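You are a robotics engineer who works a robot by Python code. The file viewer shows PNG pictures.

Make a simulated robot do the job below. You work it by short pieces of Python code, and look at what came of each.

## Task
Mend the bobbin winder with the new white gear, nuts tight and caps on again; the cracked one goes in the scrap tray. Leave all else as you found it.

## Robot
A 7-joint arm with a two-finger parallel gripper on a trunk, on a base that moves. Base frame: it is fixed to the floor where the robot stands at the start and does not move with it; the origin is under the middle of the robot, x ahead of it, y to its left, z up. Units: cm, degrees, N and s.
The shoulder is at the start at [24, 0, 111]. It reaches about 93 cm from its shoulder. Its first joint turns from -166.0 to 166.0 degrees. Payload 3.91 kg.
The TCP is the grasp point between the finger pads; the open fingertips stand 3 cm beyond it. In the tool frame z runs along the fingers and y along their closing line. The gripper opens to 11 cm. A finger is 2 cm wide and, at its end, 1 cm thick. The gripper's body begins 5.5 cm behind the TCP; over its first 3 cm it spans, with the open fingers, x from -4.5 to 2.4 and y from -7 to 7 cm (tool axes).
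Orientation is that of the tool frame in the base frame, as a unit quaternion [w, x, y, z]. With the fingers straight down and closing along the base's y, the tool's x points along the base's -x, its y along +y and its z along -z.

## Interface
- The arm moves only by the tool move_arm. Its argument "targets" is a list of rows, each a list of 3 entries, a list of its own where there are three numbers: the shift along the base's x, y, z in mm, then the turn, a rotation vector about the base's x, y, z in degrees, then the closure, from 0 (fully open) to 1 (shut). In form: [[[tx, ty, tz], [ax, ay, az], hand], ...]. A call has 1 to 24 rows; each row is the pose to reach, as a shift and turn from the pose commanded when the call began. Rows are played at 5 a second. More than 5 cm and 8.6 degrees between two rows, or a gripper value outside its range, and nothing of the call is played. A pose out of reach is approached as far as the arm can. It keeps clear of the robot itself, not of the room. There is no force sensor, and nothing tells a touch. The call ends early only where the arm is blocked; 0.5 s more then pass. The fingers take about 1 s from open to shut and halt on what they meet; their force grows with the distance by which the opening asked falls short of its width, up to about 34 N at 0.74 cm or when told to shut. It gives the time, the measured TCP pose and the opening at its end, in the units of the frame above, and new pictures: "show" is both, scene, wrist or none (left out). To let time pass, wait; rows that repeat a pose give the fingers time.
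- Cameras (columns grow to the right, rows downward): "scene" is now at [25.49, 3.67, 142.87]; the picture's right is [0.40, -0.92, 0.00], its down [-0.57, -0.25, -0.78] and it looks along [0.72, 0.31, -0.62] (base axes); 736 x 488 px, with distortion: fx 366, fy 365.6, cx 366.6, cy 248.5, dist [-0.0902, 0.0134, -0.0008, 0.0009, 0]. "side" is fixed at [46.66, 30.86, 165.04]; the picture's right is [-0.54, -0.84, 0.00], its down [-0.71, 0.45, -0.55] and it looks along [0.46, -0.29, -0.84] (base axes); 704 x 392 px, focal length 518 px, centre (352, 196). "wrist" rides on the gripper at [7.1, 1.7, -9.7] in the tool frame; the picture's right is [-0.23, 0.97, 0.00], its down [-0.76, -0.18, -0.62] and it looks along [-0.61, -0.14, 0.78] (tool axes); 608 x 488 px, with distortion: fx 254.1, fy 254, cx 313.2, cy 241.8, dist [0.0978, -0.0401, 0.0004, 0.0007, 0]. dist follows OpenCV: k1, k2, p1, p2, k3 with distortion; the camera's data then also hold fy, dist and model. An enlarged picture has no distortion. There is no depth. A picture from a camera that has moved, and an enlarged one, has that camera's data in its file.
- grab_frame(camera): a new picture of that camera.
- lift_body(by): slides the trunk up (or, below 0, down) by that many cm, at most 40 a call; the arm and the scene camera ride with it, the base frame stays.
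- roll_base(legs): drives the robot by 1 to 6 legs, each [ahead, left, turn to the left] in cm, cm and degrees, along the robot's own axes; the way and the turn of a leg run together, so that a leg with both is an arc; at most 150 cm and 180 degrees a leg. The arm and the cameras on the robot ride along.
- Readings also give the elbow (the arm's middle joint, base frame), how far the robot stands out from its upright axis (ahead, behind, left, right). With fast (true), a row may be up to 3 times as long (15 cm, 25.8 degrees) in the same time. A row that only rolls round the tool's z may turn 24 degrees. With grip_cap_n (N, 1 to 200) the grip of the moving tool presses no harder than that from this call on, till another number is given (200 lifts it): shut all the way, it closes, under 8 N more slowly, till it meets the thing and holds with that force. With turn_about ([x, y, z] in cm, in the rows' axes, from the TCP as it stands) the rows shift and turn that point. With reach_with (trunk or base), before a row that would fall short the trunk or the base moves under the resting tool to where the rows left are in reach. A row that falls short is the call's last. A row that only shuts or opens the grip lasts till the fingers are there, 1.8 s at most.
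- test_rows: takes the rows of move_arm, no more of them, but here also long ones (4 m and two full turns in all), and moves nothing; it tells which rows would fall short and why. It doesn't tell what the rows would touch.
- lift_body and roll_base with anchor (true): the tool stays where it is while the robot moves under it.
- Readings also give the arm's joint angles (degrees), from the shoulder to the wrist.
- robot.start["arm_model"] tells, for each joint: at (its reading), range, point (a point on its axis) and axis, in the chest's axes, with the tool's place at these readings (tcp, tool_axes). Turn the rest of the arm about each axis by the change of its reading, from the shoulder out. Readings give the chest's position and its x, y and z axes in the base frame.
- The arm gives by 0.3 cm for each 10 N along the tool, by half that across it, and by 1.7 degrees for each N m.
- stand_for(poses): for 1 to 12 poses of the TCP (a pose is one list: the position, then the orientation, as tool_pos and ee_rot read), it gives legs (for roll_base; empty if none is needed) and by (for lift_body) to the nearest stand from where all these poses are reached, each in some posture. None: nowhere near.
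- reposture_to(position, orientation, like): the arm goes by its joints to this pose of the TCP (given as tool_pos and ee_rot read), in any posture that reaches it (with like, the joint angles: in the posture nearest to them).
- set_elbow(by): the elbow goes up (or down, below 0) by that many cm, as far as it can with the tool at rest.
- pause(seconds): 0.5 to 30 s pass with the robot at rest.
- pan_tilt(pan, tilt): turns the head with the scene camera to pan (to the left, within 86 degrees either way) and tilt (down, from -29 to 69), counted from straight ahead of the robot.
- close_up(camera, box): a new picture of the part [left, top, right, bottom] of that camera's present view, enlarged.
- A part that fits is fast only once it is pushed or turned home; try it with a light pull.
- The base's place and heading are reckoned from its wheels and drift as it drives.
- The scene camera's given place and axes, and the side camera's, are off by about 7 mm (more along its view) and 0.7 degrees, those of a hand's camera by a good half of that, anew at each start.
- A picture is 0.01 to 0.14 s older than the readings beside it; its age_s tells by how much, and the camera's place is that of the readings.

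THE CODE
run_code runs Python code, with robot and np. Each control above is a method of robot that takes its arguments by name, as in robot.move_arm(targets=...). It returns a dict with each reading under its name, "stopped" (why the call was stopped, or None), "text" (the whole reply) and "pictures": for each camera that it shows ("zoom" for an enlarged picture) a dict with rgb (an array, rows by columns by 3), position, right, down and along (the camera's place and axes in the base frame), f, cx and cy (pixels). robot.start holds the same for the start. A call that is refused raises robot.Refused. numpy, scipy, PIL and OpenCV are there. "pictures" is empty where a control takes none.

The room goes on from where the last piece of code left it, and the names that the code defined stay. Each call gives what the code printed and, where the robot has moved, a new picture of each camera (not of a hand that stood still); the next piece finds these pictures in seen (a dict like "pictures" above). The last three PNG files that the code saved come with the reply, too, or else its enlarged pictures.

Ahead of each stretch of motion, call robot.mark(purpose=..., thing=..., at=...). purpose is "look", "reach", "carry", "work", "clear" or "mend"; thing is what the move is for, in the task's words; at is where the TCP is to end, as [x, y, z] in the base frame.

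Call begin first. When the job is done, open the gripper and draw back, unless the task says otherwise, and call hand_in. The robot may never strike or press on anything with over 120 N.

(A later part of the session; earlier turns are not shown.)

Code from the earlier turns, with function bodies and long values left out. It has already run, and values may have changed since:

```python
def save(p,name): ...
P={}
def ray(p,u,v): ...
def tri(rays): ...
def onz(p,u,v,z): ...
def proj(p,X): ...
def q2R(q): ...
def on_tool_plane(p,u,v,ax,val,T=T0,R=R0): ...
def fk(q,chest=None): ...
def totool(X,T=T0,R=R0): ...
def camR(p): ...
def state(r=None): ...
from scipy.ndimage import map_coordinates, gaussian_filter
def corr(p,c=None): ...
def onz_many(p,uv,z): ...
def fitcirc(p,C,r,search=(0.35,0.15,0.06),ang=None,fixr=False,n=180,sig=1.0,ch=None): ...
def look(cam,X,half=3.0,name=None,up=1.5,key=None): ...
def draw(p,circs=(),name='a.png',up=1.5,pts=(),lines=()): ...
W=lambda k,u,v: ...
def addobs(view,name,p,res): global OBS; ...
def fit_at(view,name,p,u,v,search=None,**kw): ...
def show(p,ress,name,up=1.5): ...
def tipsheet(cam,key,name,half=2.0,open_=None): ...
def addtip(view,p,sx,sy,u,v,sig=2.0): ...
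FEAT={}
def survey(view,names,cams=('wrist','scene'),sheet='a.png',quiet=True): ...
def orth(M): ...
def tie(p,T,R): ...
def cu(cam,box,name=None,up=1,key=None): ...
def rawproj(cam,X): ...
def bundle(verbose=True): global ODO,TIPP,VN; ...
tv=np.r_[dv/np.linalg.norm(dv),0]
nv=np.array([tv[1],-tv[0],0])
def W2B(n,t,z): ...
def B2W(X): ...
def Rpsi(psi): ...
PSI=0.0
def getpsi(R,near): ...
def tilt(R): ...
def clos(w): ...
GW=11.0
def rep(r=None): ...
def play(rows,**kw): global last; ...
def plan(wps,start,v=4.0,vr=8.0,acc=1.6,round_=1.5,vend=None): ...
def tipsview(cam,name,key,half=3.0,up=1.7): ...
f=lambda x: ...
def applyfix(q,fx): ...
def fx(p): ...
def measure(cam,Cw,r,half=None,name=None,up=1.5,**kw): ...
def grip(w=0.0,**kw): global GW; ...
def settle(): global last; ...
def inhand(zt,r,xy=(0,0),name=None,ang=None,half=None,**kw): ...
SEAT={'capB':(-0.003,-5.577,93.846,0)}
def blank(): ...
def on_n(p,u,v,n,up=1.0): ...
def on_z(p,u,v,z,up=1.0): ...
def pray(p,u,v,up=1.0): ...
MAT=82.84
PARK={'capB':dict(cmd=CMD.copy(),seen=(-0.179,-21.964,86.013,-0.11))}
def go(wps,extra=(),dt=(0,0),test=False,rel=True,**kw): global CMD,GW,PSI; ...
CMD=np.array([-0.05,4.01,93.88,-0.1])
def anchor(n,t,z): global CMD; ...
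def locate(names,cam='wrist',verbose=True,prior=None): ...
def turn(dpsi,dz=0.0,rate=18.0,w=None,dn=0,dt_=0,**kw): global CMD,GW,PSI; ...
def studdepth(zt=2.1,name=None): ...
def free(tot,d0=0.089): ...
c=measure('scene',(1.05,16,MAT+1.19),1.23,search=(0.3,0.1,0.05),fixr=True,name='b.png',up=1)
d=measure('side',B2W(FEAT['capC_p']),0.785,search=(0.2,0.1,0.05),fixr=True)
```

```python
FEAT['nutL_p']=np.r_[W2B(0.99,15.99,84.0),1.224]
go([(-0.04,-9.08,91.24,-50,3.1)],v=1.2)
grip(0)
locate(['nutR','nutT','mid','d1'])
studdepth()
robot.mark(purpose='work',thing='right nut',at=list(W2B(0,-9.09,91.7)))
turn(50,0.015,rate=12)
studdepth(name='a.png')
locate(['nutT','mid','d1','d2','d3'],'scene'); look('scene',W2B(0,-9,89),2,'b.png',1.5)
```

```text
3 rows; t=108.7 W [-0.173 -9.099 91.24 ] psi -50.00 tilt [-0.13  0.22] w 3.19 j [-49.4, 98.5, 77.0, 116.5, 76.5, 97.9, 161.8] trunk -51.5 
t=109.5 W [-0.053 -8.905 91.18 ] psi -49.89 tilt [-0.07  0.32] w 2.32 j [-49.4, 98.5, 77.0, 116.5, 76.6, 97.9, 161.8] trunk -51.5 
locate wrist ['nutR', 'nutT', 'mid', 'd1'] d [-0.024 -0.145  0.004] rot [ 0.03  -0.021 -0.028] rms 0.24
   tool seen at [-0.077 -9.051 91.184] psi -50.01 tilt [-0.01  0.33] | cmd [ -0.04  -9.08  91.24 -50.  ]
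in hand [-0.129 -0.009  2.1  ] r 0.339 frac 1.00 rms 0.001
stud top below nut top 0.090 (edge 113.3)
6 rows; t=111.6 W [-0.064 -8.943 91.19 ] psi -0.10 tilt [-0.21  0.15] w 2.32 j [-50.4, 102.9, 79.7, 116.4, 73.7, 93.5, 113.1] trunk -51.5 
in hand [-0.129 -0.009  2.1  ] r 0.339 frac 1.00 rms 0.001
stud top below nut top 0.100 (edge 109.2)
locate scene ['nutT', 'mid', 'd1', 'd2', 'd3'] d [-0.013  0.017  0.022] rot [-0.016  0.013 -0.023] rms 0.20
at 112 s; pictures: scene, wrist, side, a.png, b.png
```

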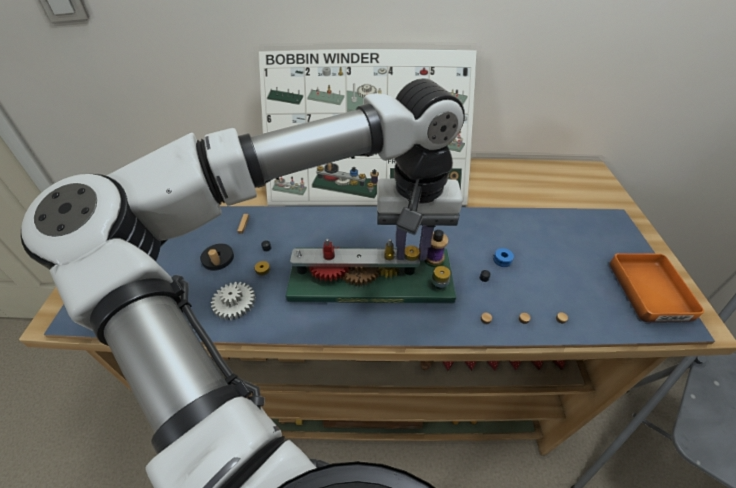

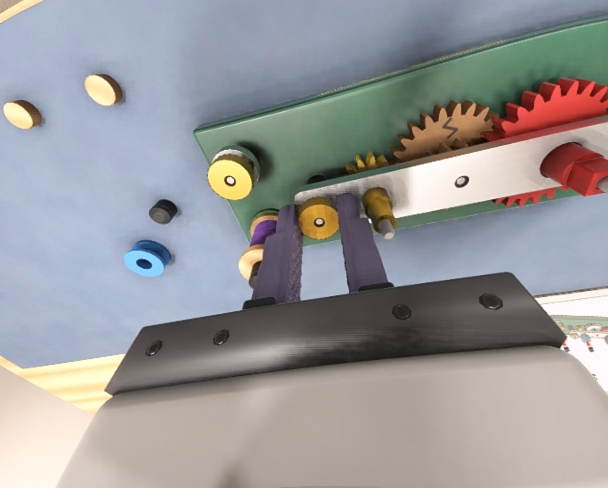

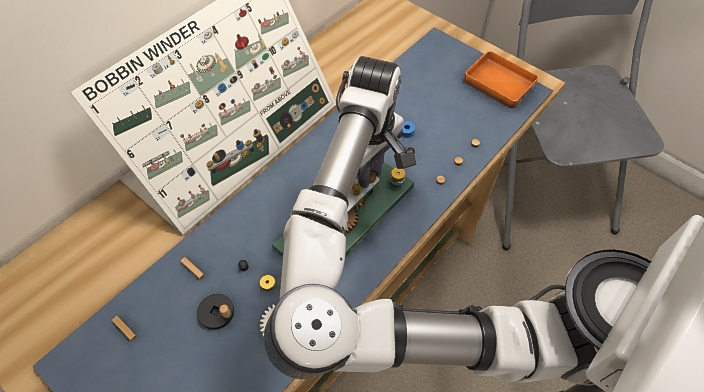

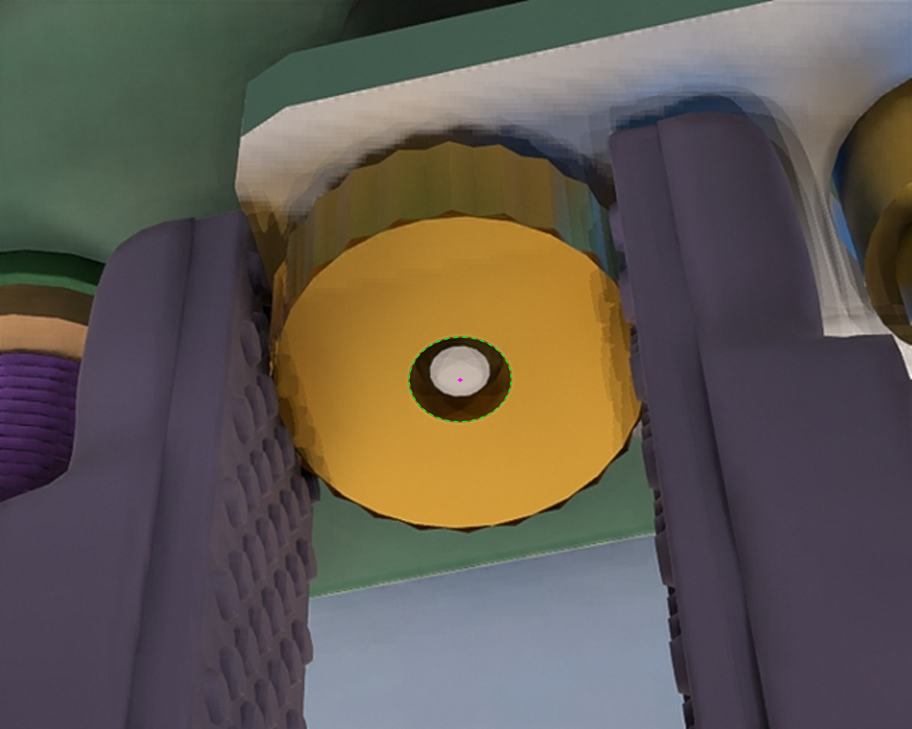

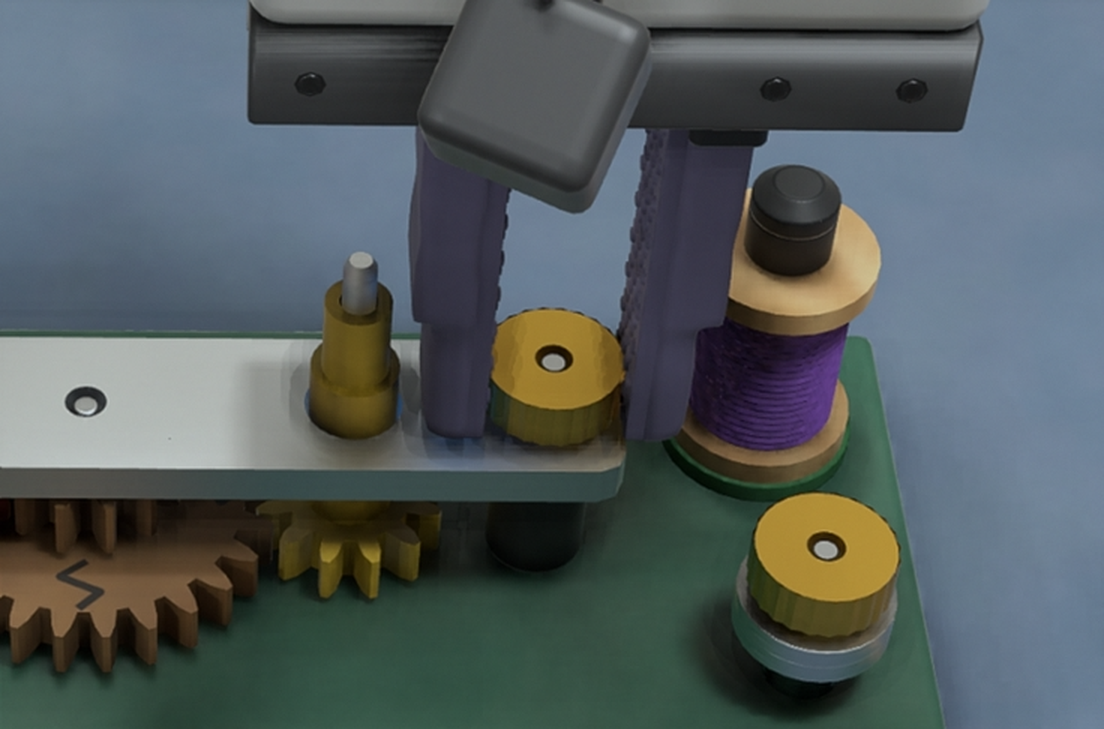

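```python
def rewindR(dpsi,dz):
    """open, hop above the nut while rolling by dpsi, come down dz higher than before"""
    global CMD,PSI,GW
    grip(3.0); s=np.sign(dpsi); A=[(0,0.55,2*s),(-0.08,1.15,9*s),(-0.28,1.25,17*s)]
    mid=dpsi-34*s; n=int(np.ceil(abs(mid)/23.5))
    A+=[(-0.28,1.25,17*s+mid*(k+1)/n) for k in range(n)]
    A+=[(-0.04,1.15,dpsi-9*s),(0,0.55+dz,dpsi-2*s),(0,0.1+dz,dpsi),(0,dz,dpsi)]
    play([[list((a*tv+np.array([0,0,b]))*10),[0,0,c],clos(3.0)] for a,b,c in A]); CMD=CMD+[0,0,dz,dpsi]; PSI=CMD[3]; rep()
turn(276,0.085,rate=23); tot=326
free(tot)
rewindR(-326,0.03); grip(0)
locate(['nutT','mid','d1']); studdepth()
turn(326,0.10,rate=23.5); tot+=326
free(tot)
```

```text
13 rows; t=114.6 W [ 0.028 -8.95  91.38 ] psi 276.05 tilt [0.18 0.15] w 2.32 j [-52.0, 113.2, 85.5, 116.6, 67.4, 83.6, -159.5] trunk -51.5 
in hand [0.    0.012 2.1  ] r 0.203 frac 0.82 rms 0.009
stud top below nut top -0.015 (edge 106.3)
total 326 expected 0.180
t=115.9 W [-0.121 -8.958 91.39 ] psi 276.15 tilt [0.18 0.15] w 3.04 j [-52.1, 113.3, 85.4, 116.7, 67.3, 83.6, -159.6] trunk -51.5 
t=120.1 W [-0.117 -8.98  91.43 ] psi -49.89 tilt [-0.16 -0.03] w 3.04 j [-48.9, 96.0, 75.0, 116.3, 77.6, 100.7, 161.2] trunk -51.5 
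t=121.1 W [-0.088 -8.916 91.43 ] psi -49.89 tilt [-0.16 -0.03] w 2.24 j [-48.9, 96.0, 75.0, 116.3, 77.6, 100.7, 161.2] trunk -51.5 
locate wrist ['nutT', 'mid', 'd1'] d [-0.031 -0.063 -0.029] rot [ 0.041 -0.03   0.052] rms 0.25
   tool seen at [-0.118 -8.979 91.401] psi -49.89 tilt [-0.14  0.05] | cmd [ -0.04  -9.08  91.37 -50.  ]
in hand [-0.119  0.005  2.1  ] r 0.336 frac 1.00 rms 0.005
stud top below nut top 0.180 (edge 103.8)
15 rows; t=124.5 W [-0.05 -9.   91.57] psi 276.15 tilt [ 0.16 -0.01] w 2.18 j [-52.0, 112.3, 84.4, 116.4, 67.8, 84.9, -159.9] trunk -51.5 
in hand [-0.083  0.008  2.1  ] r 0.335 frac 0.99 rms 0.006
stud top below nut top 0.275 (edge 103.3)
total 652 expected 0.270
at 124 s; pictures: scene, wrist, side, a.png
```

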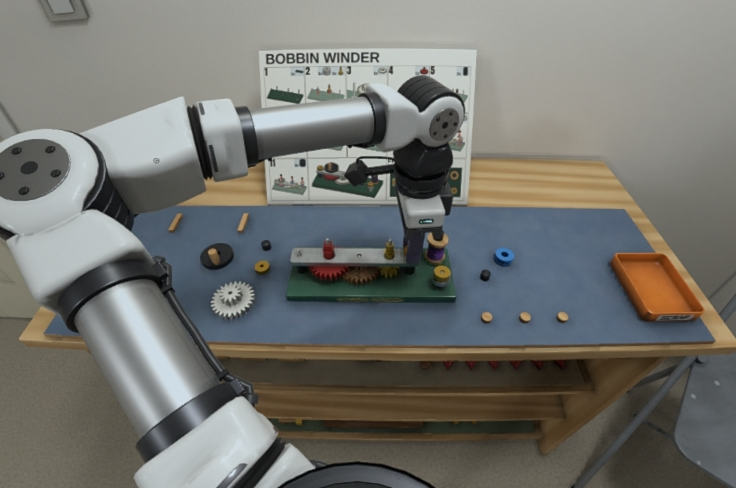

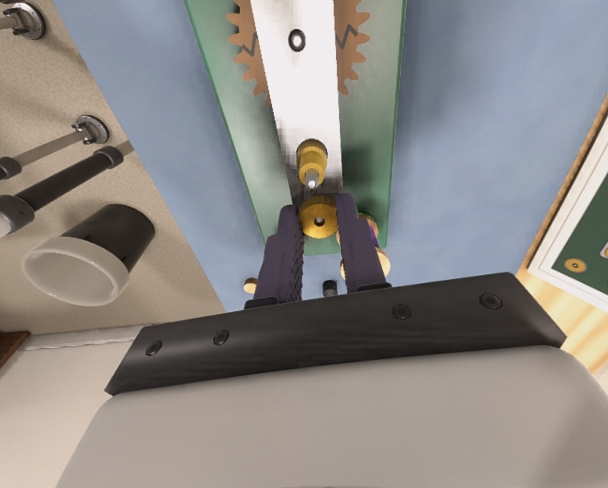

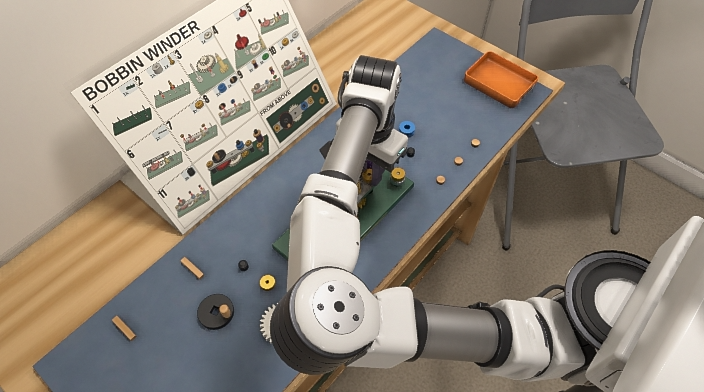

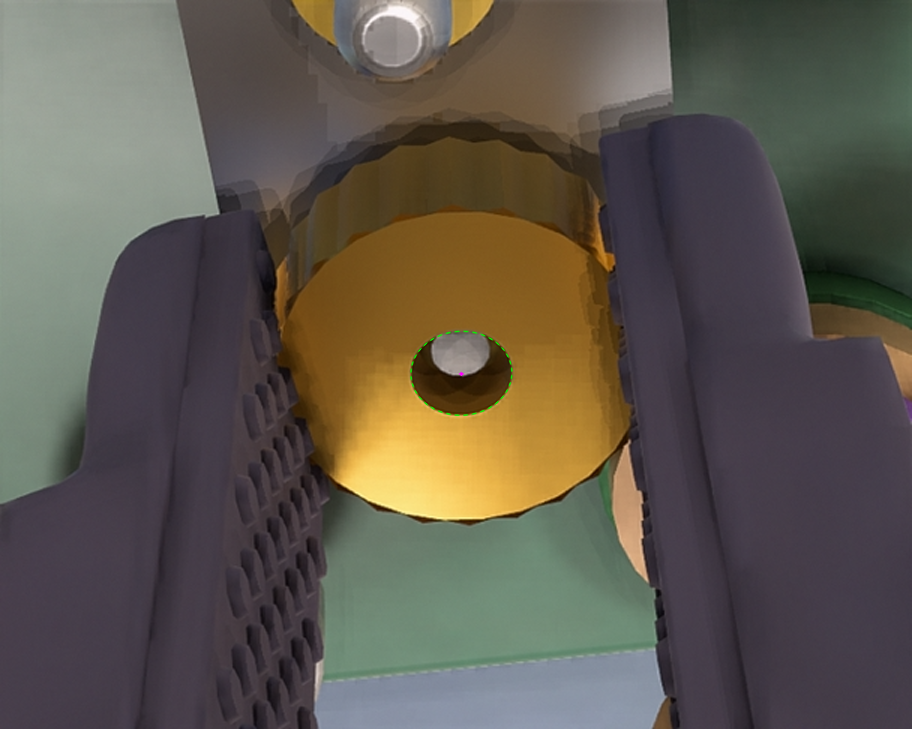

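```python
def rewindR(dpsi,dz,dn=0,dt_=0):
    global CMD,PSI,GW
    grip(3.0); s=np.sign(dpsi); A=[(0,0.55,2*s),(-0.08,1.15,9*s),(-0.28,1.25,17*s)]
    mid=dpsi-34*s; n=int(np.ceil(abs(mid)/23.5))
    A+=[(-0.28,1.25,17*s+mid*(k+1)/n) for k in range(n)]; m=len(A)
    A+=[(-0.04,1.15,dpsi-9*s),(0,0.55+dz,dpsi-2*s),(0,0.1+dz,dpsi),(0,dz,dpsi)]
    play([[list((a*tv+np.array([0,0,b])+(i>=m)*(dn*nv+dt_*tv))*10),[0,0,c],clos(3.0)] for i,(a,b,c) in enumerate(A)]); CMD=CMD+[dn,dt_,dz,dpsi]; PSI=CMD[3]; rep()
def studdepth(zt=2.1,name=None):
    h=inhand(zt,0.337,search=(0.2,0.06,0.04),half=2,name=name,fixr=True,ch=(1,1,0))
    q=h['q']; C=h['C'].copy(); img=gaussian_filter(q['rgb'].astype(float)[...,2],1.0)
    deps=np.arange(-0.1,0.85,0.005); sc=[]
    v=C[:2]-q['position'][:2]; a0=np.arctan2(v[1],v[0]); a=a0+np.radians(np.linspace(-35,35,15))
    for d in deps:
        f=lambda r:proj(q,C+np.stack([r*np.cos(a),r*np.sin(a),np.full(len(a),-d)],1))
        ui,uo=f(0.185),f(0.215)
        ins=np.linalg.norm(onz_many(q,ui,C[2])[:,:2]-C[:2],axis=1)<0.315
        dv=map_coordinates(img,[ui[:,1],ui[:,0]],order=1)-map_coordinates(img,[uo[:,1],uo[:,0]],order=1)
        sc.append(np.median(dv[ins]) if ins.sum()>4 else 0)
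    i=int(np.argmax(sc)); print('stud top below nut top %.3f (edge %.1f)'%(deps[i],sc[i])); return h,deps[i]
rewindR(-326,-0.03,0.05,-0.07); grip(0); locate(['nutT','mid','d1'])
turn(326,0.10,rate=23.5); tot+=326
if not free(tot):
    rewindR(-326,-0.01); grip(0); locate(['nutT','mid','d1'])
    turn(326,0.10,rate=23.5); tot+=326
    free(tot)
```

```text
t=125.3 W [-0.201 -9.018 91.47 ] psi 276.05 tilt [-0.07  0.09] w 3.0 j [-51.8, 112.3, 84.5, 116.3, 67.6, 85.1, -159.9] trunk -51.5 
t=129.6 W [ 0.073 -9.078 91.65 ] psi -50.36 tilt [ 0.13 -0.22] w 3.0 j [-49.2, 97.3, 75.6, 116.3, 76.9, 99.3, 161.9] trunk -51.5 
t=130.3 W [ 0.098 -9.065 91.64 ] psi -49.78 tilt [ 0.07 -0.32] w 2.3 j [-49.2, 97.3, 75.6, 116.2, 76.9, 99.3, 161.4] trunk -51.5 
locate wrist ['nutT', 'mid', 'd1'] d [-0.144 -0.    -0.151] rot [ 0.056 -0.012  0.016] rms 0.25
   tool seen at [-0.046 -9.065 91.489] psi -49.84 tilt [ 0.11 -0.24] | cmd [  0.01  -9.15  91.44 -50.  ]
15 rows; t=133.8 W [-0.089 -8.957 91.65 ] psi 276.31 tilt [0.19 0.31] w 2.19 j [-51.7, 112.1, 84.3, 116.3, 68.0, 85.4, -160.4] trunk -51.5 
in hand [-0.091  0.008  2.1  ] r 0.337 frac 0.99 rms 0.006
stud top below nut top 0.355 (edge 89.2)
total 978 expected 0.361
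t=134.6 W [-0.093 -9.144 91.56 ] psi 275.90 tilt [ 0.23 -0.1 ] w 3.01 j [-51.7, 111.9, 84.2, 116.3, 67.9, 85.2, -160.0] trunk -51.5 
t=138.9 W [ 0.003 -9.068 91.63 ] psi -49.78 tilt [-0.22 -0.13] w 3.01 j [-49.0, 96.8, 75.5, 116.1, 77.1, 99.8, 161.3] trunk -51.5 
t=139.7 W [ 0.028 -9.054 91.62 ] psi -50.14 tilt [-0.32 -0.07] w 2.29 j [-49.0, 96.8, 75.5, 116.1, 77.2, 99.9, 161.8] trunk -51.5 
locate wrist ['nutT', 'mid', 'd1'] d [-0.051 -0.033 -0.04 ] rot [-0.015  0.011 -0.023] rms 0.24
   tool seen at [-0.024 -9.088 91.58 ] psi -50.26 tilt [-0.25 -0.  ] | cmd [  0.01  -9.15  91.53 -50.  ]
15 rows; t=143.1 W [-0.05  -9.104 91.62 ] psi 276.31 tilt [0.1  0.23] w 2.32 j [-51.6, 111.1, 83.5, 116.2, 68.4, 86.5, -160.7] trunk -51.5 
in hand [0.019 0.006 2.1  ] r 0.336 frac 1.00 rms 0.005
stud top below nut top 0.455 (edge 74.6)
total 1304 expected 0.451
at 143 s; pictures: scene, wrist, side, a.png
```

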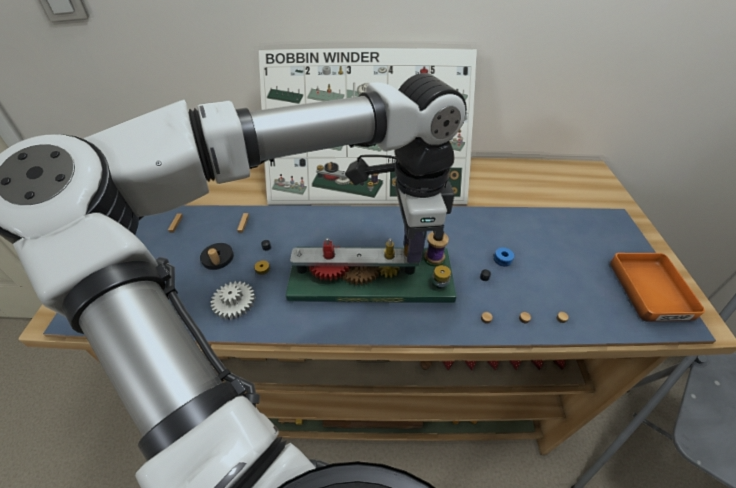

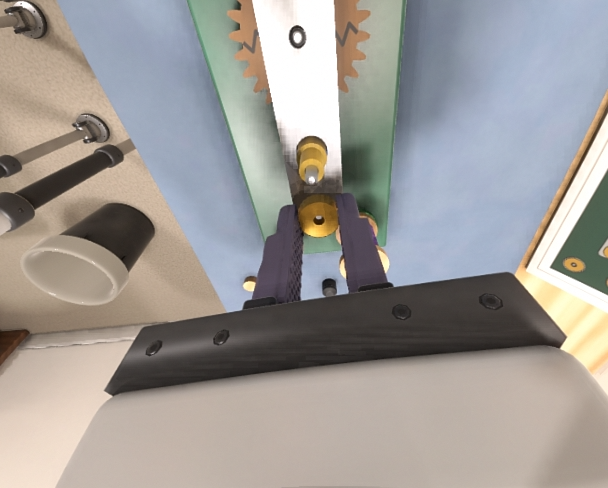

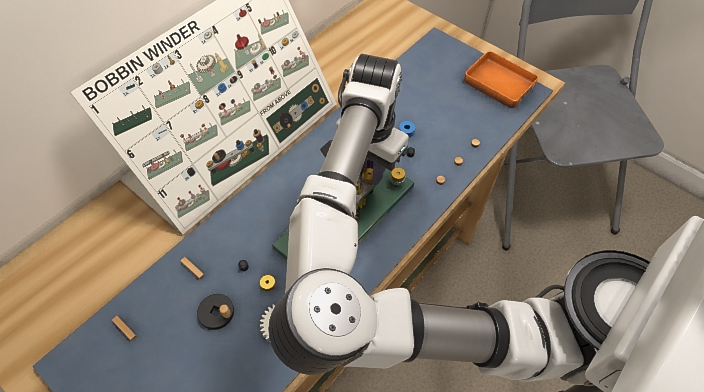

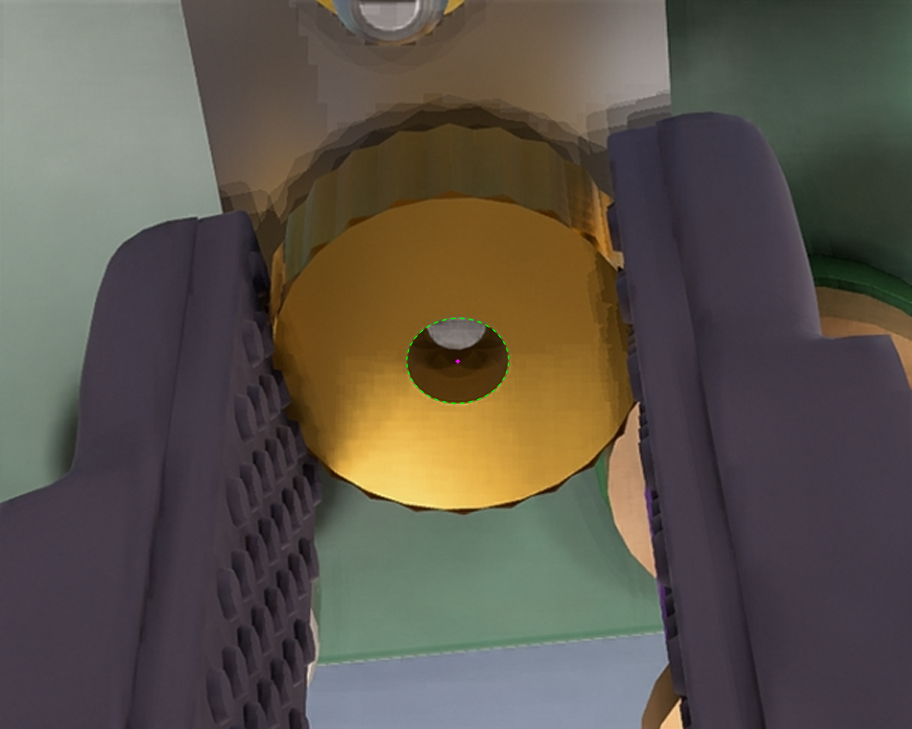

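```python
rewindR(-326,-0.02); grip(0); locate(['nutT','mid','d1']); studdepth()
turn(160,0.28,rate=22); tot+=160
free(tot); locate(['nutT','mid','d1','spool'])
```

```text
t=144.1 W [ 0.011 -9.039 91.64 ] psi 275.90 tilt [0.03 0.32] w 2.98 j [-51.5, 111.0, 83.4, 116.2, 68.5, 86.6, -160.4] trunk -51.5 
t=148.3 W [ 0.05 -9.05 91.65] psi -50.00 tilt [-0.28 -0.22] w 2.98 j [-48.7, 96.2, 74.9, 116.1, 77.4, 100.6, 161.4] trunk -51.5 
t=149.1 W [ 0.007 -9.09  91.69 ] psi -50.00 tilt [ 0.03 -0.16] w 2.35 j [-48.8, 96.2, 74.9, 116.1, 77.5, 100.6, 161.3] trunk -51.5 
locate wrist ['nutT', 'mid', 'd1'] d [-0.02  -0.014 -0.028] rot [-0.041  0.018 -0.003] rms 0.23
   tool seen at [-0.013 -9.104 91.662] psi -50.02 tilt [-0.02 -0.15] | cmd [  0.01  -9.15  91.61 -50.  ]
in hand [0.047 0.004 2.1  ] r 0.336 frac 1.00 rms 0.002
stud top below nut top 0.455 (edge 41.9)
9 rows; t=151.3 W [-0.068 -8.921 91.94 ] psi 110.23 tilt [ 0.09 -0.24] w 2.35 j [-51.6, 109.0, 81.9, 116.1, 69.5, 88.5, 4.9] trunk -51.5 
in hand [0.044 0.003 2.1  ] r 0.337 frac 1.00 rms 0.002
stud top below nut top 0.595 (edge 3.8)
total 1464 expected 0.496
locate wrist ['nutT', 'spool'] d [ 0.037 -0.162 -0.017] rot [-0.001  0.006 -0.029] rms 0.12
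   tool seen at [-0.032 -9.084 91.923] psi 110.14 tilt [ 0.05 -0.24] | cmd [  0.01  -9.15  91.89 110.  ]
at 151 s; pictures: scene, wrist, side, a.png
```

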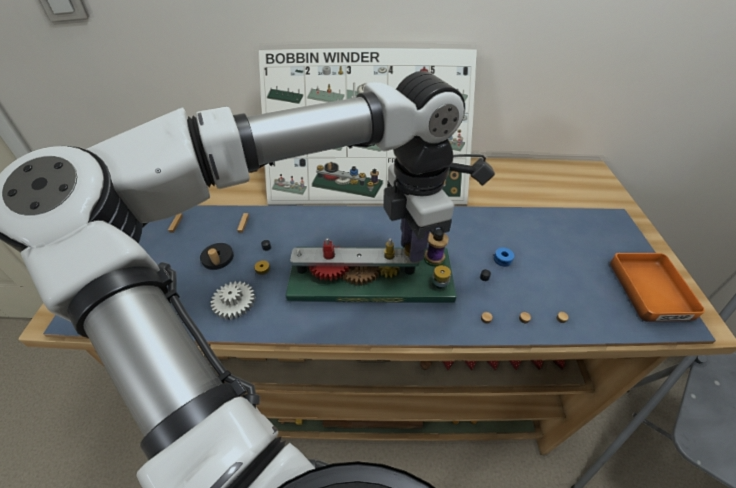

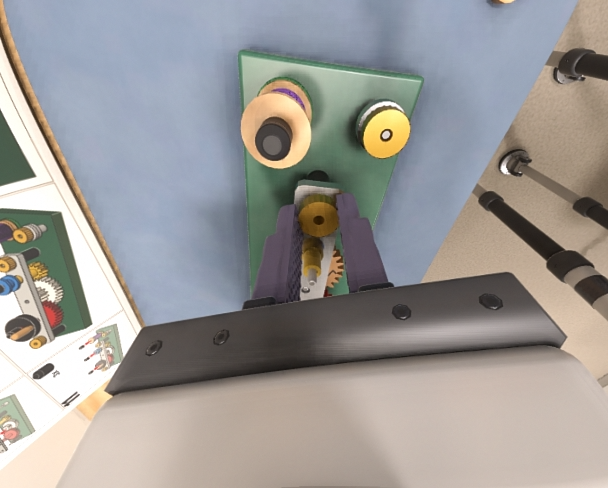

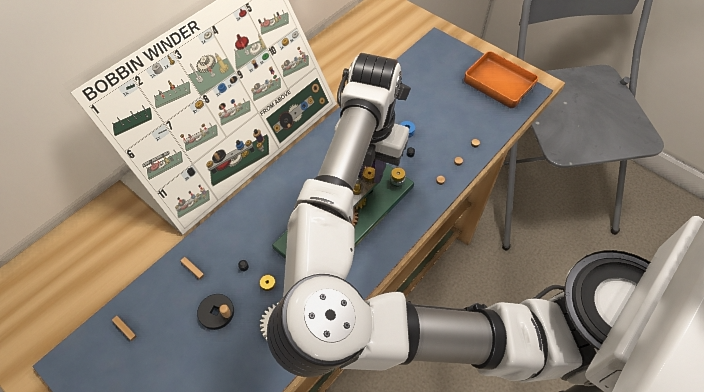

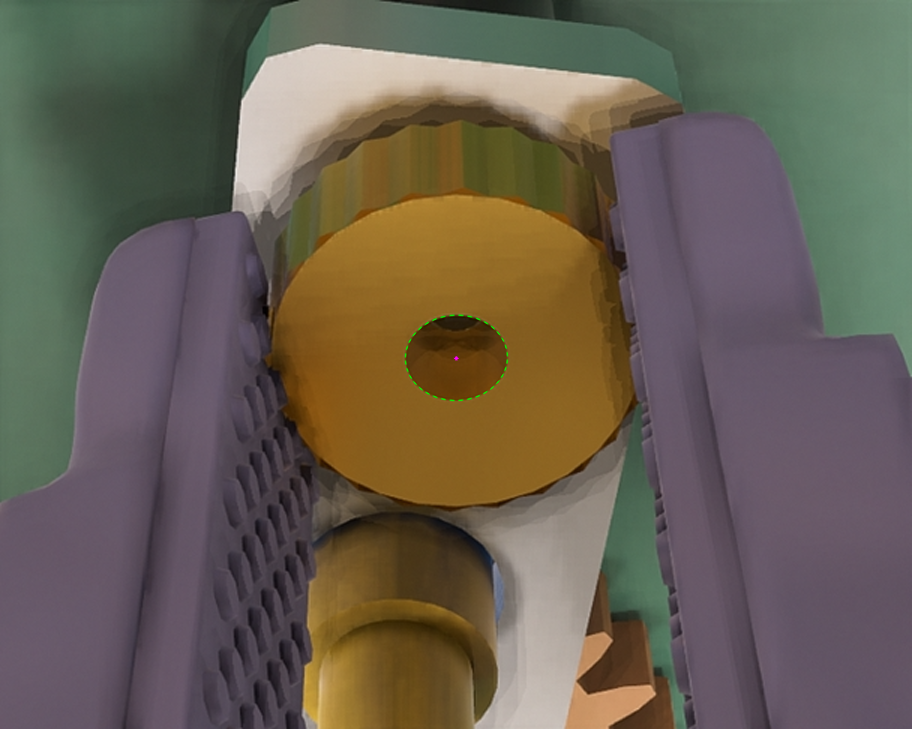

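```python
robot.mark(purpose='carry',thing='right nut',at=list(W2B(-4,-26,86.15)))
go([(0.0,-9.12,93.3,110,0,1.0),(0.0,-9.12,96.3,108,0),(-4,-26,95,90,0),(-4,-26,86.9,90,0),(-4,-26,86.11,90,0,0.5)],v=3.5,round_=2.2)
PARK['nutR']=dict(cmd=CMD.copy())
blank()
```

```text
16 rows; t=154.8 W [ -3.943 -25.943  86.08 ] psi 90.14 tilt [ 0.05 -0.25] w 2.35 j [-25.6, 103.9, 88.7, 114.5, 76.9, 85.2, 2.1] trunk -51.5
at 155 s; pictures: scene, wrist, side, z.png
```

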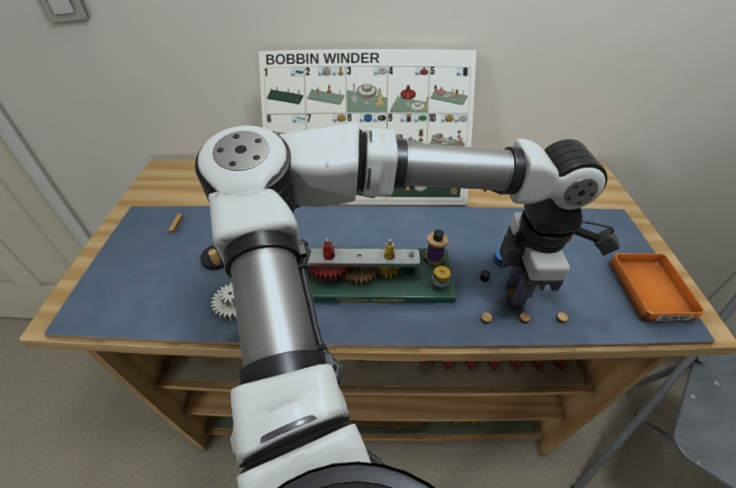

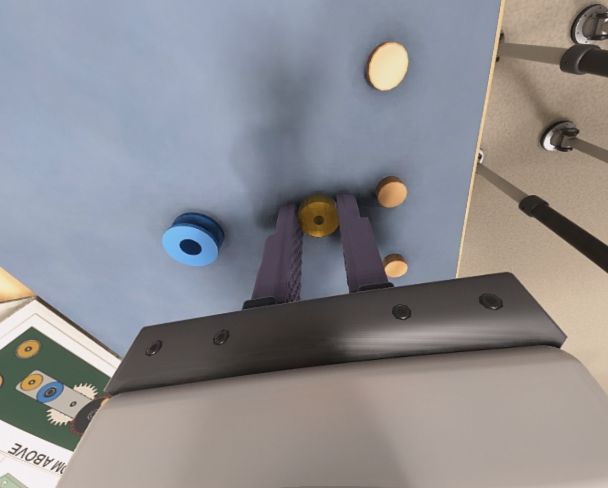

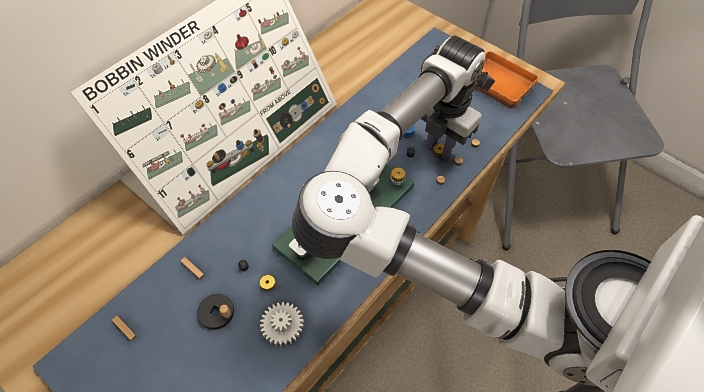

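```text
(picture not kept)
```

```python
locate(['nutT','mid','d1','d2','d3','spool','capC_p','nutL_p'],'scene')
locate(['d1','d2','d3','bob_p']); inhand(2.13,0.337,search=(0.2,0.06,0.04),half=2,fixr=True,ch=(1,1,0))
look('side',W2B(13.5,31,83.6),10,'a.png',1.8,key='bars')
look('scene',W2B(0,-7,88),3,'b.png',1.5,key='s')
```

```text
locate scene ['nutT', 'mid', 'd1', 'd2', 'd3', 'spool'] d [-0.014  0.031  0.045] rot [-0.016  0.018 -0.035] rms 0.33
   drop d3 2.8
locate wrist ['d1', 'd2', 'bob_p'] d [-0.269 -0.017  0.052] rot [ 0.026 -0.16   0.158] rms 0.69
   tool seen at [ -4.212 -25.96   86.132] psi 90.22 tilt [ 0.2  -0.33] | cmd [ -4.   -26.    86.11  90.  ]
in hand [0.024 0.003 2.13 ] r 0.337 frac 1.00 rms 0.002
at 155 s; pictures: a.png, b.png
```

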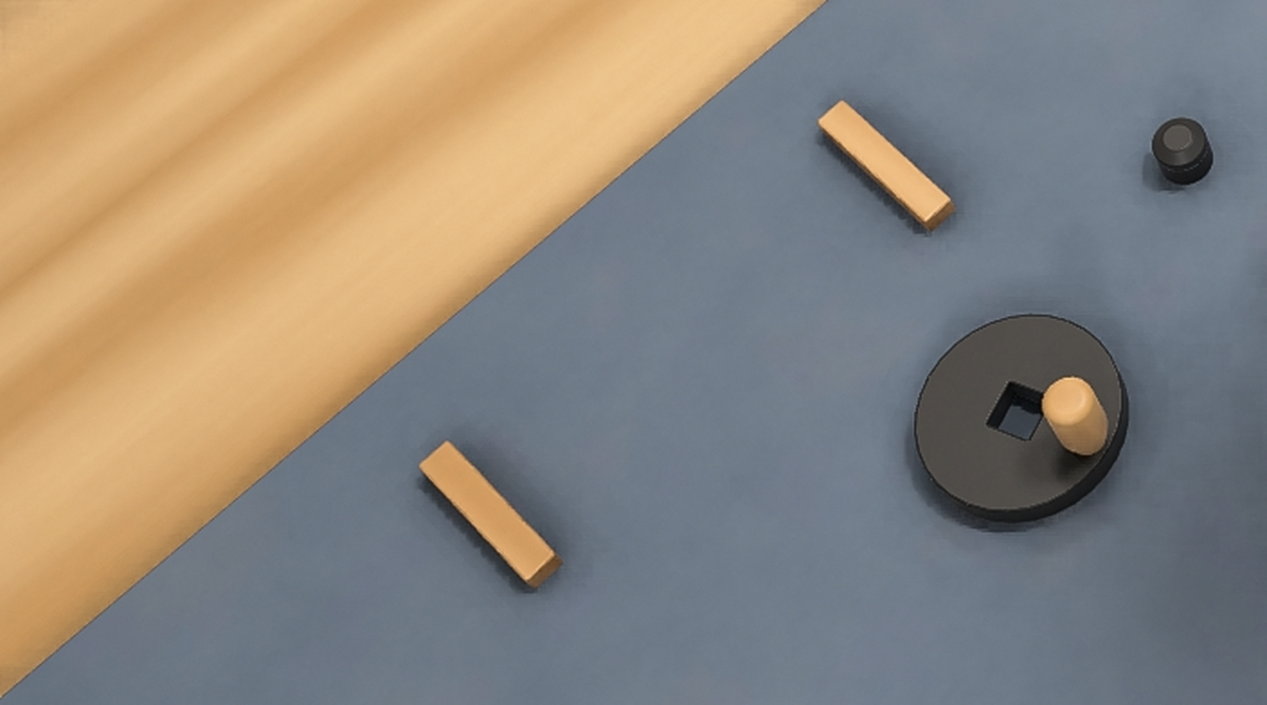

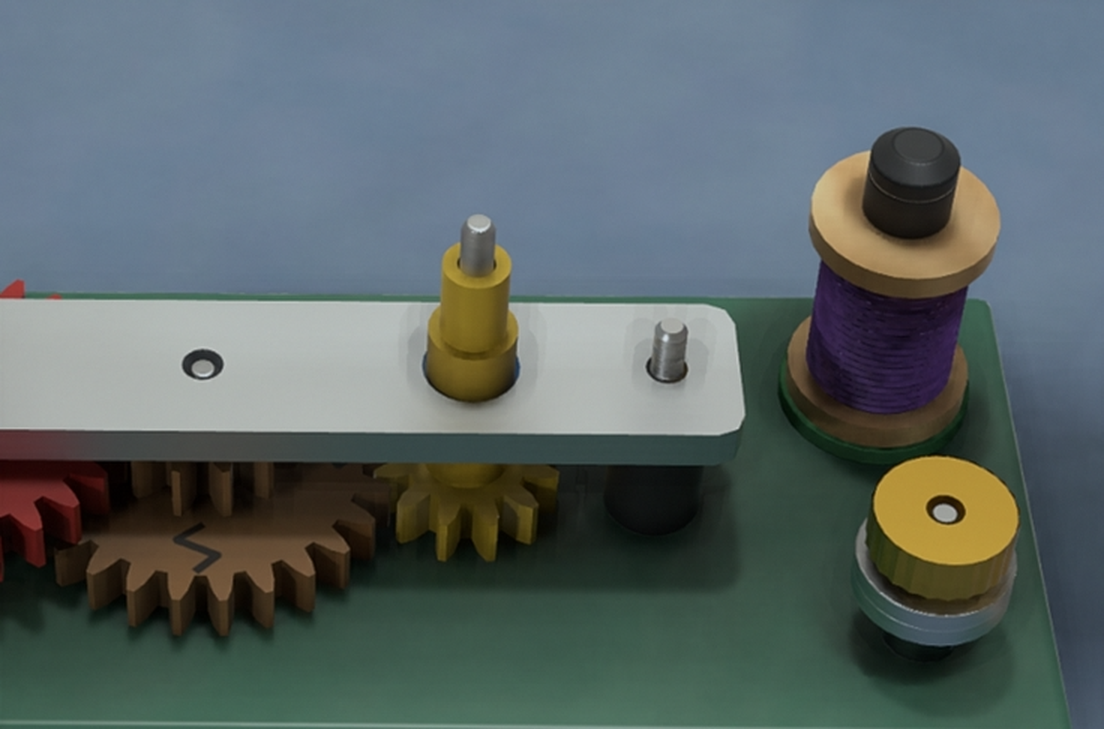

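```python
for cs in ([(819,121),(841,101),(951,201),(925,222)],[(419,465),(446,442),(558,555),(528,581)]):
    a=np.array([on_z(P['bars'],u,v,MAT+0.8,1.8) for u,v in cs]); print(a.mean(0),a[:,0].min(),a[:,0].max())
t_=on_z(P['bars'],951,201,MAT+0.8,1.8); print(t_,on_n(P['bars'],956,212,t_[0],1.8))
print('studR',on_n(P['s'],672,327,-0.03,1.5))
robot.mark(purpose='clear',thing='right nut',at=list(W2B(-4,-26,88.5)))
grip(3.3)
robot.mark(purpose='reach',thing='bridge',at=list(W2B(0,-0.14,90.15)))
go([(-4,-26,88.5,90,3.3),(-3.6,-24,96.8,90,3.6),(-0.0,-0.3,96.8,90,4.3),(0.0,-0.3,92.3,90,4.3)],v=3.8,round_=2.2)
blank()
```

```text
[12.815 22.51  83.64 ] 10.319935013068388 15.294847310539083
[12.799 36.451 83.64 ] 10.292787106492796 15.297294144397522
[10.32  22.052 83.64 ] [10.32  22.081 82.92 ]
studR [-0.03  -9.101 89.019]
t=155.5 W [ -3.955 -25.949  86.08 ] psi 90.14 tilt [ 0.05 -0.25] w 3.33 j [-25.6, 103.9, 88.7, 114.5, 76.9, 85.2, 2.1] trunk -51.5 
16 rows; t=159.2 W [-0.199 -0.225 92.36 ] psi 90.14 tilt [ 0.05 -0.25] w 4.2 j [-62.9, 102.1, 77.5, 117.2, 73.4, 95.1, 34.2] trunk -51.5
at 159 s; pictures: scene, wrist, side, z.png
```

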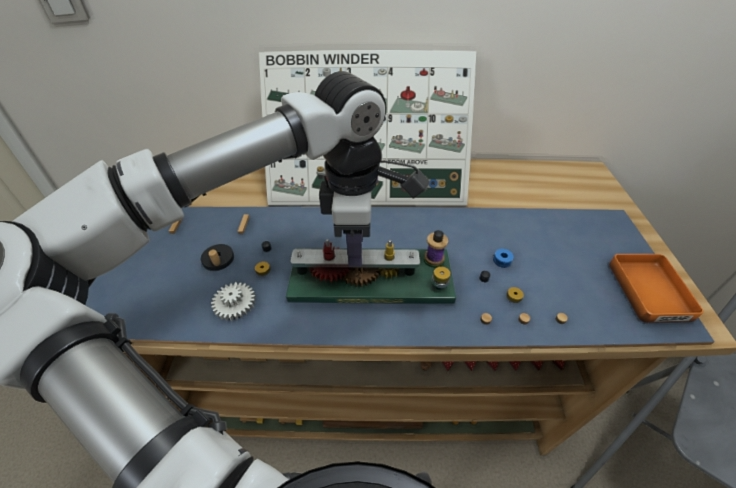

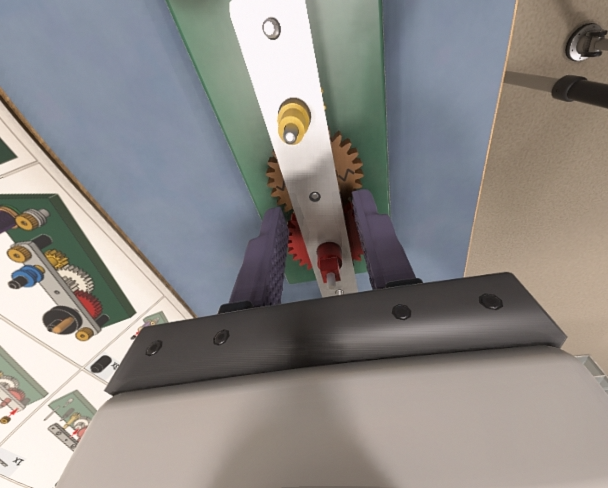

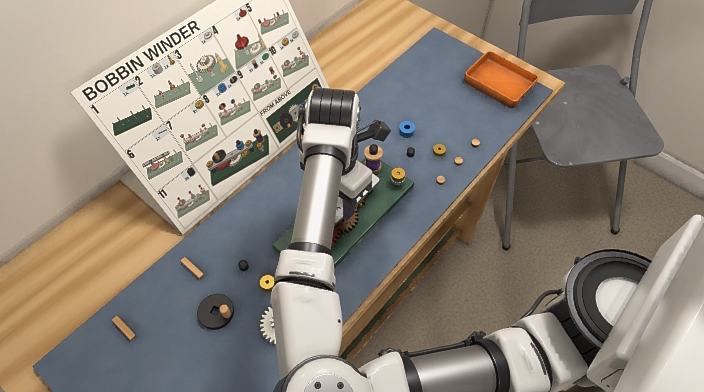

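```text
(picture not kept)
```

```python
locate(['nutT','d1','d2','d3','spool','capC_p','nutL_p'],'scene')
c=measure('scene',(-4.15,-26,84.03),1.224,search=(0.3,0.1,0.05),fixr=True)
FEAT['nutR_p']=np.r_[c['C'],1.224]
locate(['nutT','mid','spool'])
b=measure('wrist',B2W(FEAT['mid']),0.37,search=(0.1,0.04),name='a.png',half=3.5)
b=measure('wrist',(-.03,-5.58,91.6),0.19,search=(0.06,0.03),name='b.png',up=1)
b=measure('wrist',(-.03,-9.09,89.08),0.2,search=(0.06,0.03))
```

```text
locate scene ['nutT', 'd1', 'd2', 'd3', 'spool', 'capC_p', 'nutL_p'] d [-0.009  0.064  0.017] rot [-0.049 -0.    -0.049] rms 0.48
scene circle [ -4.202 -26.059  84.03 ] r 1.223 frac 0.99 rms 0.009
locate wrist ['mid'] d [ 0.033 -0.124 -0.074] rot [-0.009 -0.006  0.   ] rms 0.41
   tool seen at [-0.166 -0.349 92.286] psi 90.04 tilt [ 0.02 -0.23] | cmd [ 0.  -0.3 92.3 90. ]
wrist circle [-0.017 -0.792 87.942] r 0.377 frac 1.00 rms 0.002 in tool [ 0.426 -0.147  4.346]
wrist circle [-0.041 -5.634 91.6  ] r 0.151 frac 1.00 rms 0.006 in tool [ 5.283 -0.12   0.708]
wrist circle [-0.04  -9.122 89.08 ] r 0.199 frac 1.00 rms 0.001 in tool [ 8.76  -0.119  3.242]
at 159 s; pictures: a.png, b.png
```

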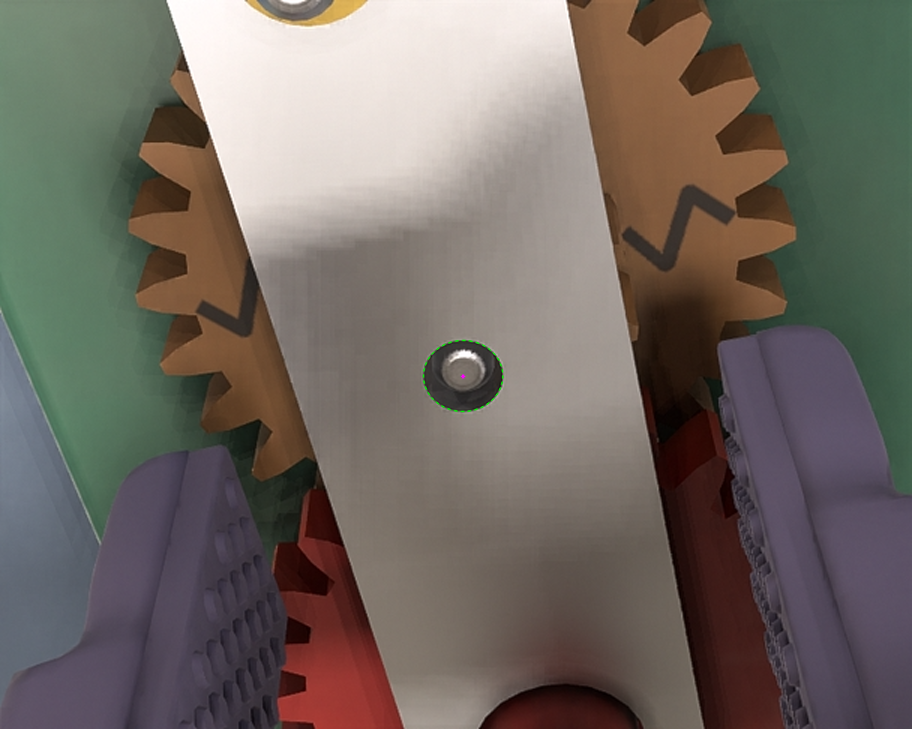

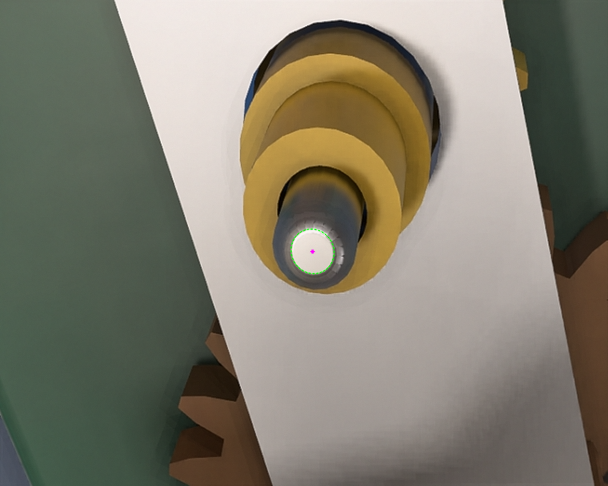

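```python
FEAT['studR']=np.r_[W2B(-0.031,-9.088,89.08),0.199]; FEAT['studL']=np.r_[W2B(-0.012,8.815,89.035),0.199]
anchor(-0.12,-0.34,92.29)
go([(-0.02,-0.25,90.14,90,4.0)],v=1.2)
grip(0)
locate(['studR','mid'])
h=inhand(2.2,0.372,xy=(0.55,0),search=(0.15,0.06,0.04),half=3.5,name='a.png',fixr=True)
h2=inhand(2.2,0.372,xy=(8.85,0),search=(0.15,0.06,0.04),fixr=True,name='b.png')
```

```text
3 rows; t=160.4 W [-0.06  -0.318 90.29 ] psi 90.14 tilt [-0.02 -0.16] w 4.05 j [-62.8, 100.8, 79.8, 117.9, 75.7, 93.6, 34.1] trunk -51.5 
t=161.0 W [-0.065 -0.265 90.29 ] psi 90.14 tilt [-0.02 -0.16] w 3.13 j [-62.8, 100.7, 79.8, 117.9, 75.7, 93.7, 34.2] trunk -51.5 
locate wrist ['studR', 'mid'] d [ 0.06   0.044 -0.213] rot [-0.023  0.009  0.341] rms 0.36
   tool seen at [-0.005 -0.221 90.077] psi 90.42 tilt [-0.04 -0.16] | cmd [-0.02 -0.25 90.14 90.  ]
in hand [0.525 0.001 2.2  ] r 0.373 frac 0.97 rms 0.009
in hand [8.808 0.022 2.2  ] r 0.371 frac 0.87 rms 0.010
at 161 s; pictures: scene, wrist, side, a.png, b.png
```

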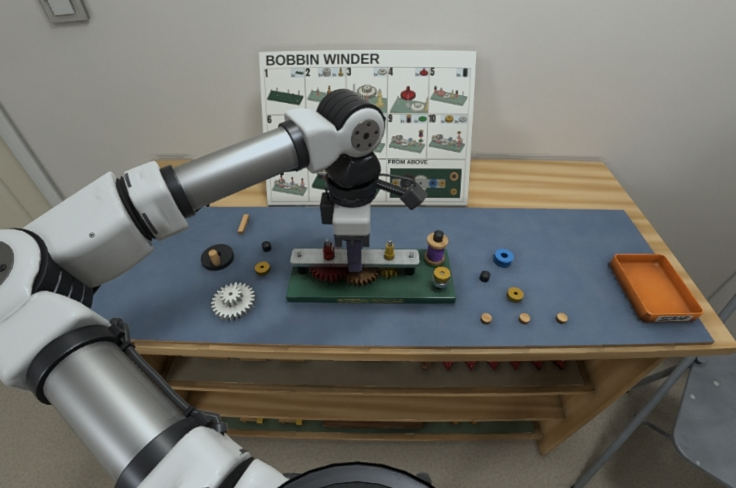

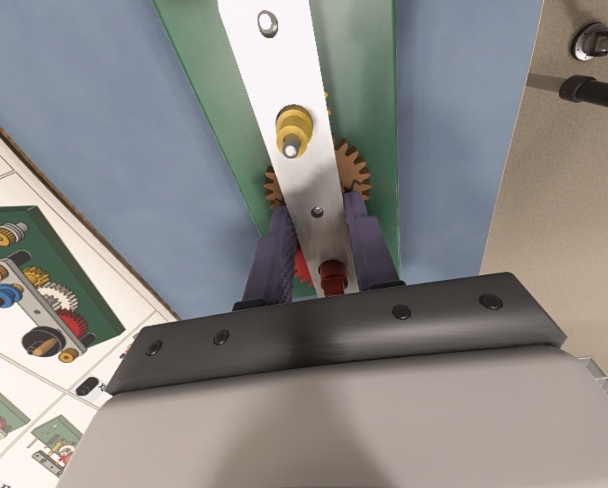

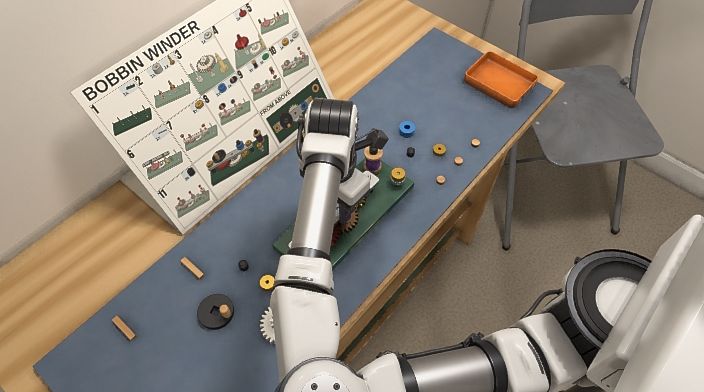

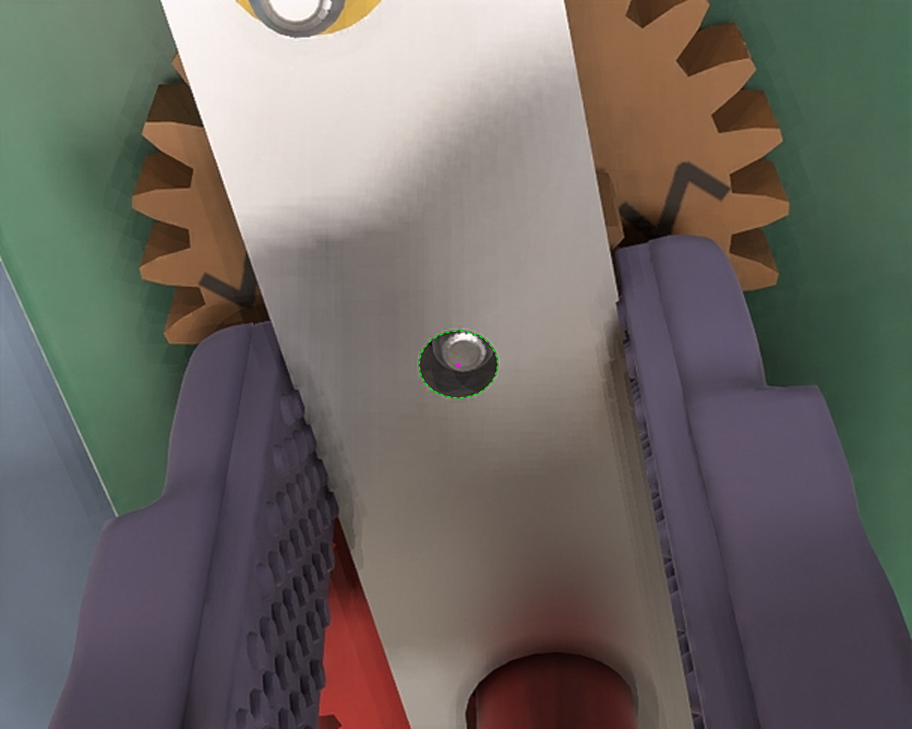

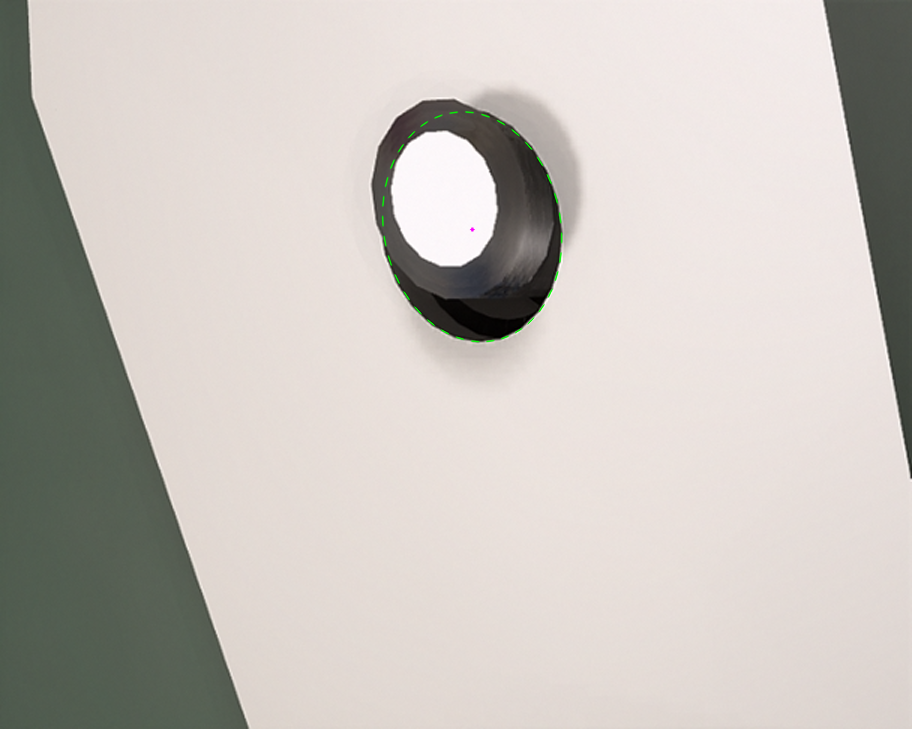

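```python
SEAT['bridge']=dict(tool=(-0.005,-0.221,90.1,90.2),h1=h['tool'],h2=h2['tool'])
robot.mark(purpose='carry',thing='bridge',at=list(W2B(12.8,29.5,86.6)))
go([(-0.03,-0.25,93.6,90,0,0.6),(-0.03,-0.25,95.8,90,0,1.2)],v=1.2)
blank()
```

```text
10 rows; t=163.4 W [ 0.083 -0.12  95.89 ] psi 90.14 tilt [-0.02 -0.16] w 3.13 j [-62.4, 104.7, 73.9, 114.4, 69.8, 97.9, 35.1] trunk -51.5
at 163 s; pictures: scene, wrist, side, z.png
```

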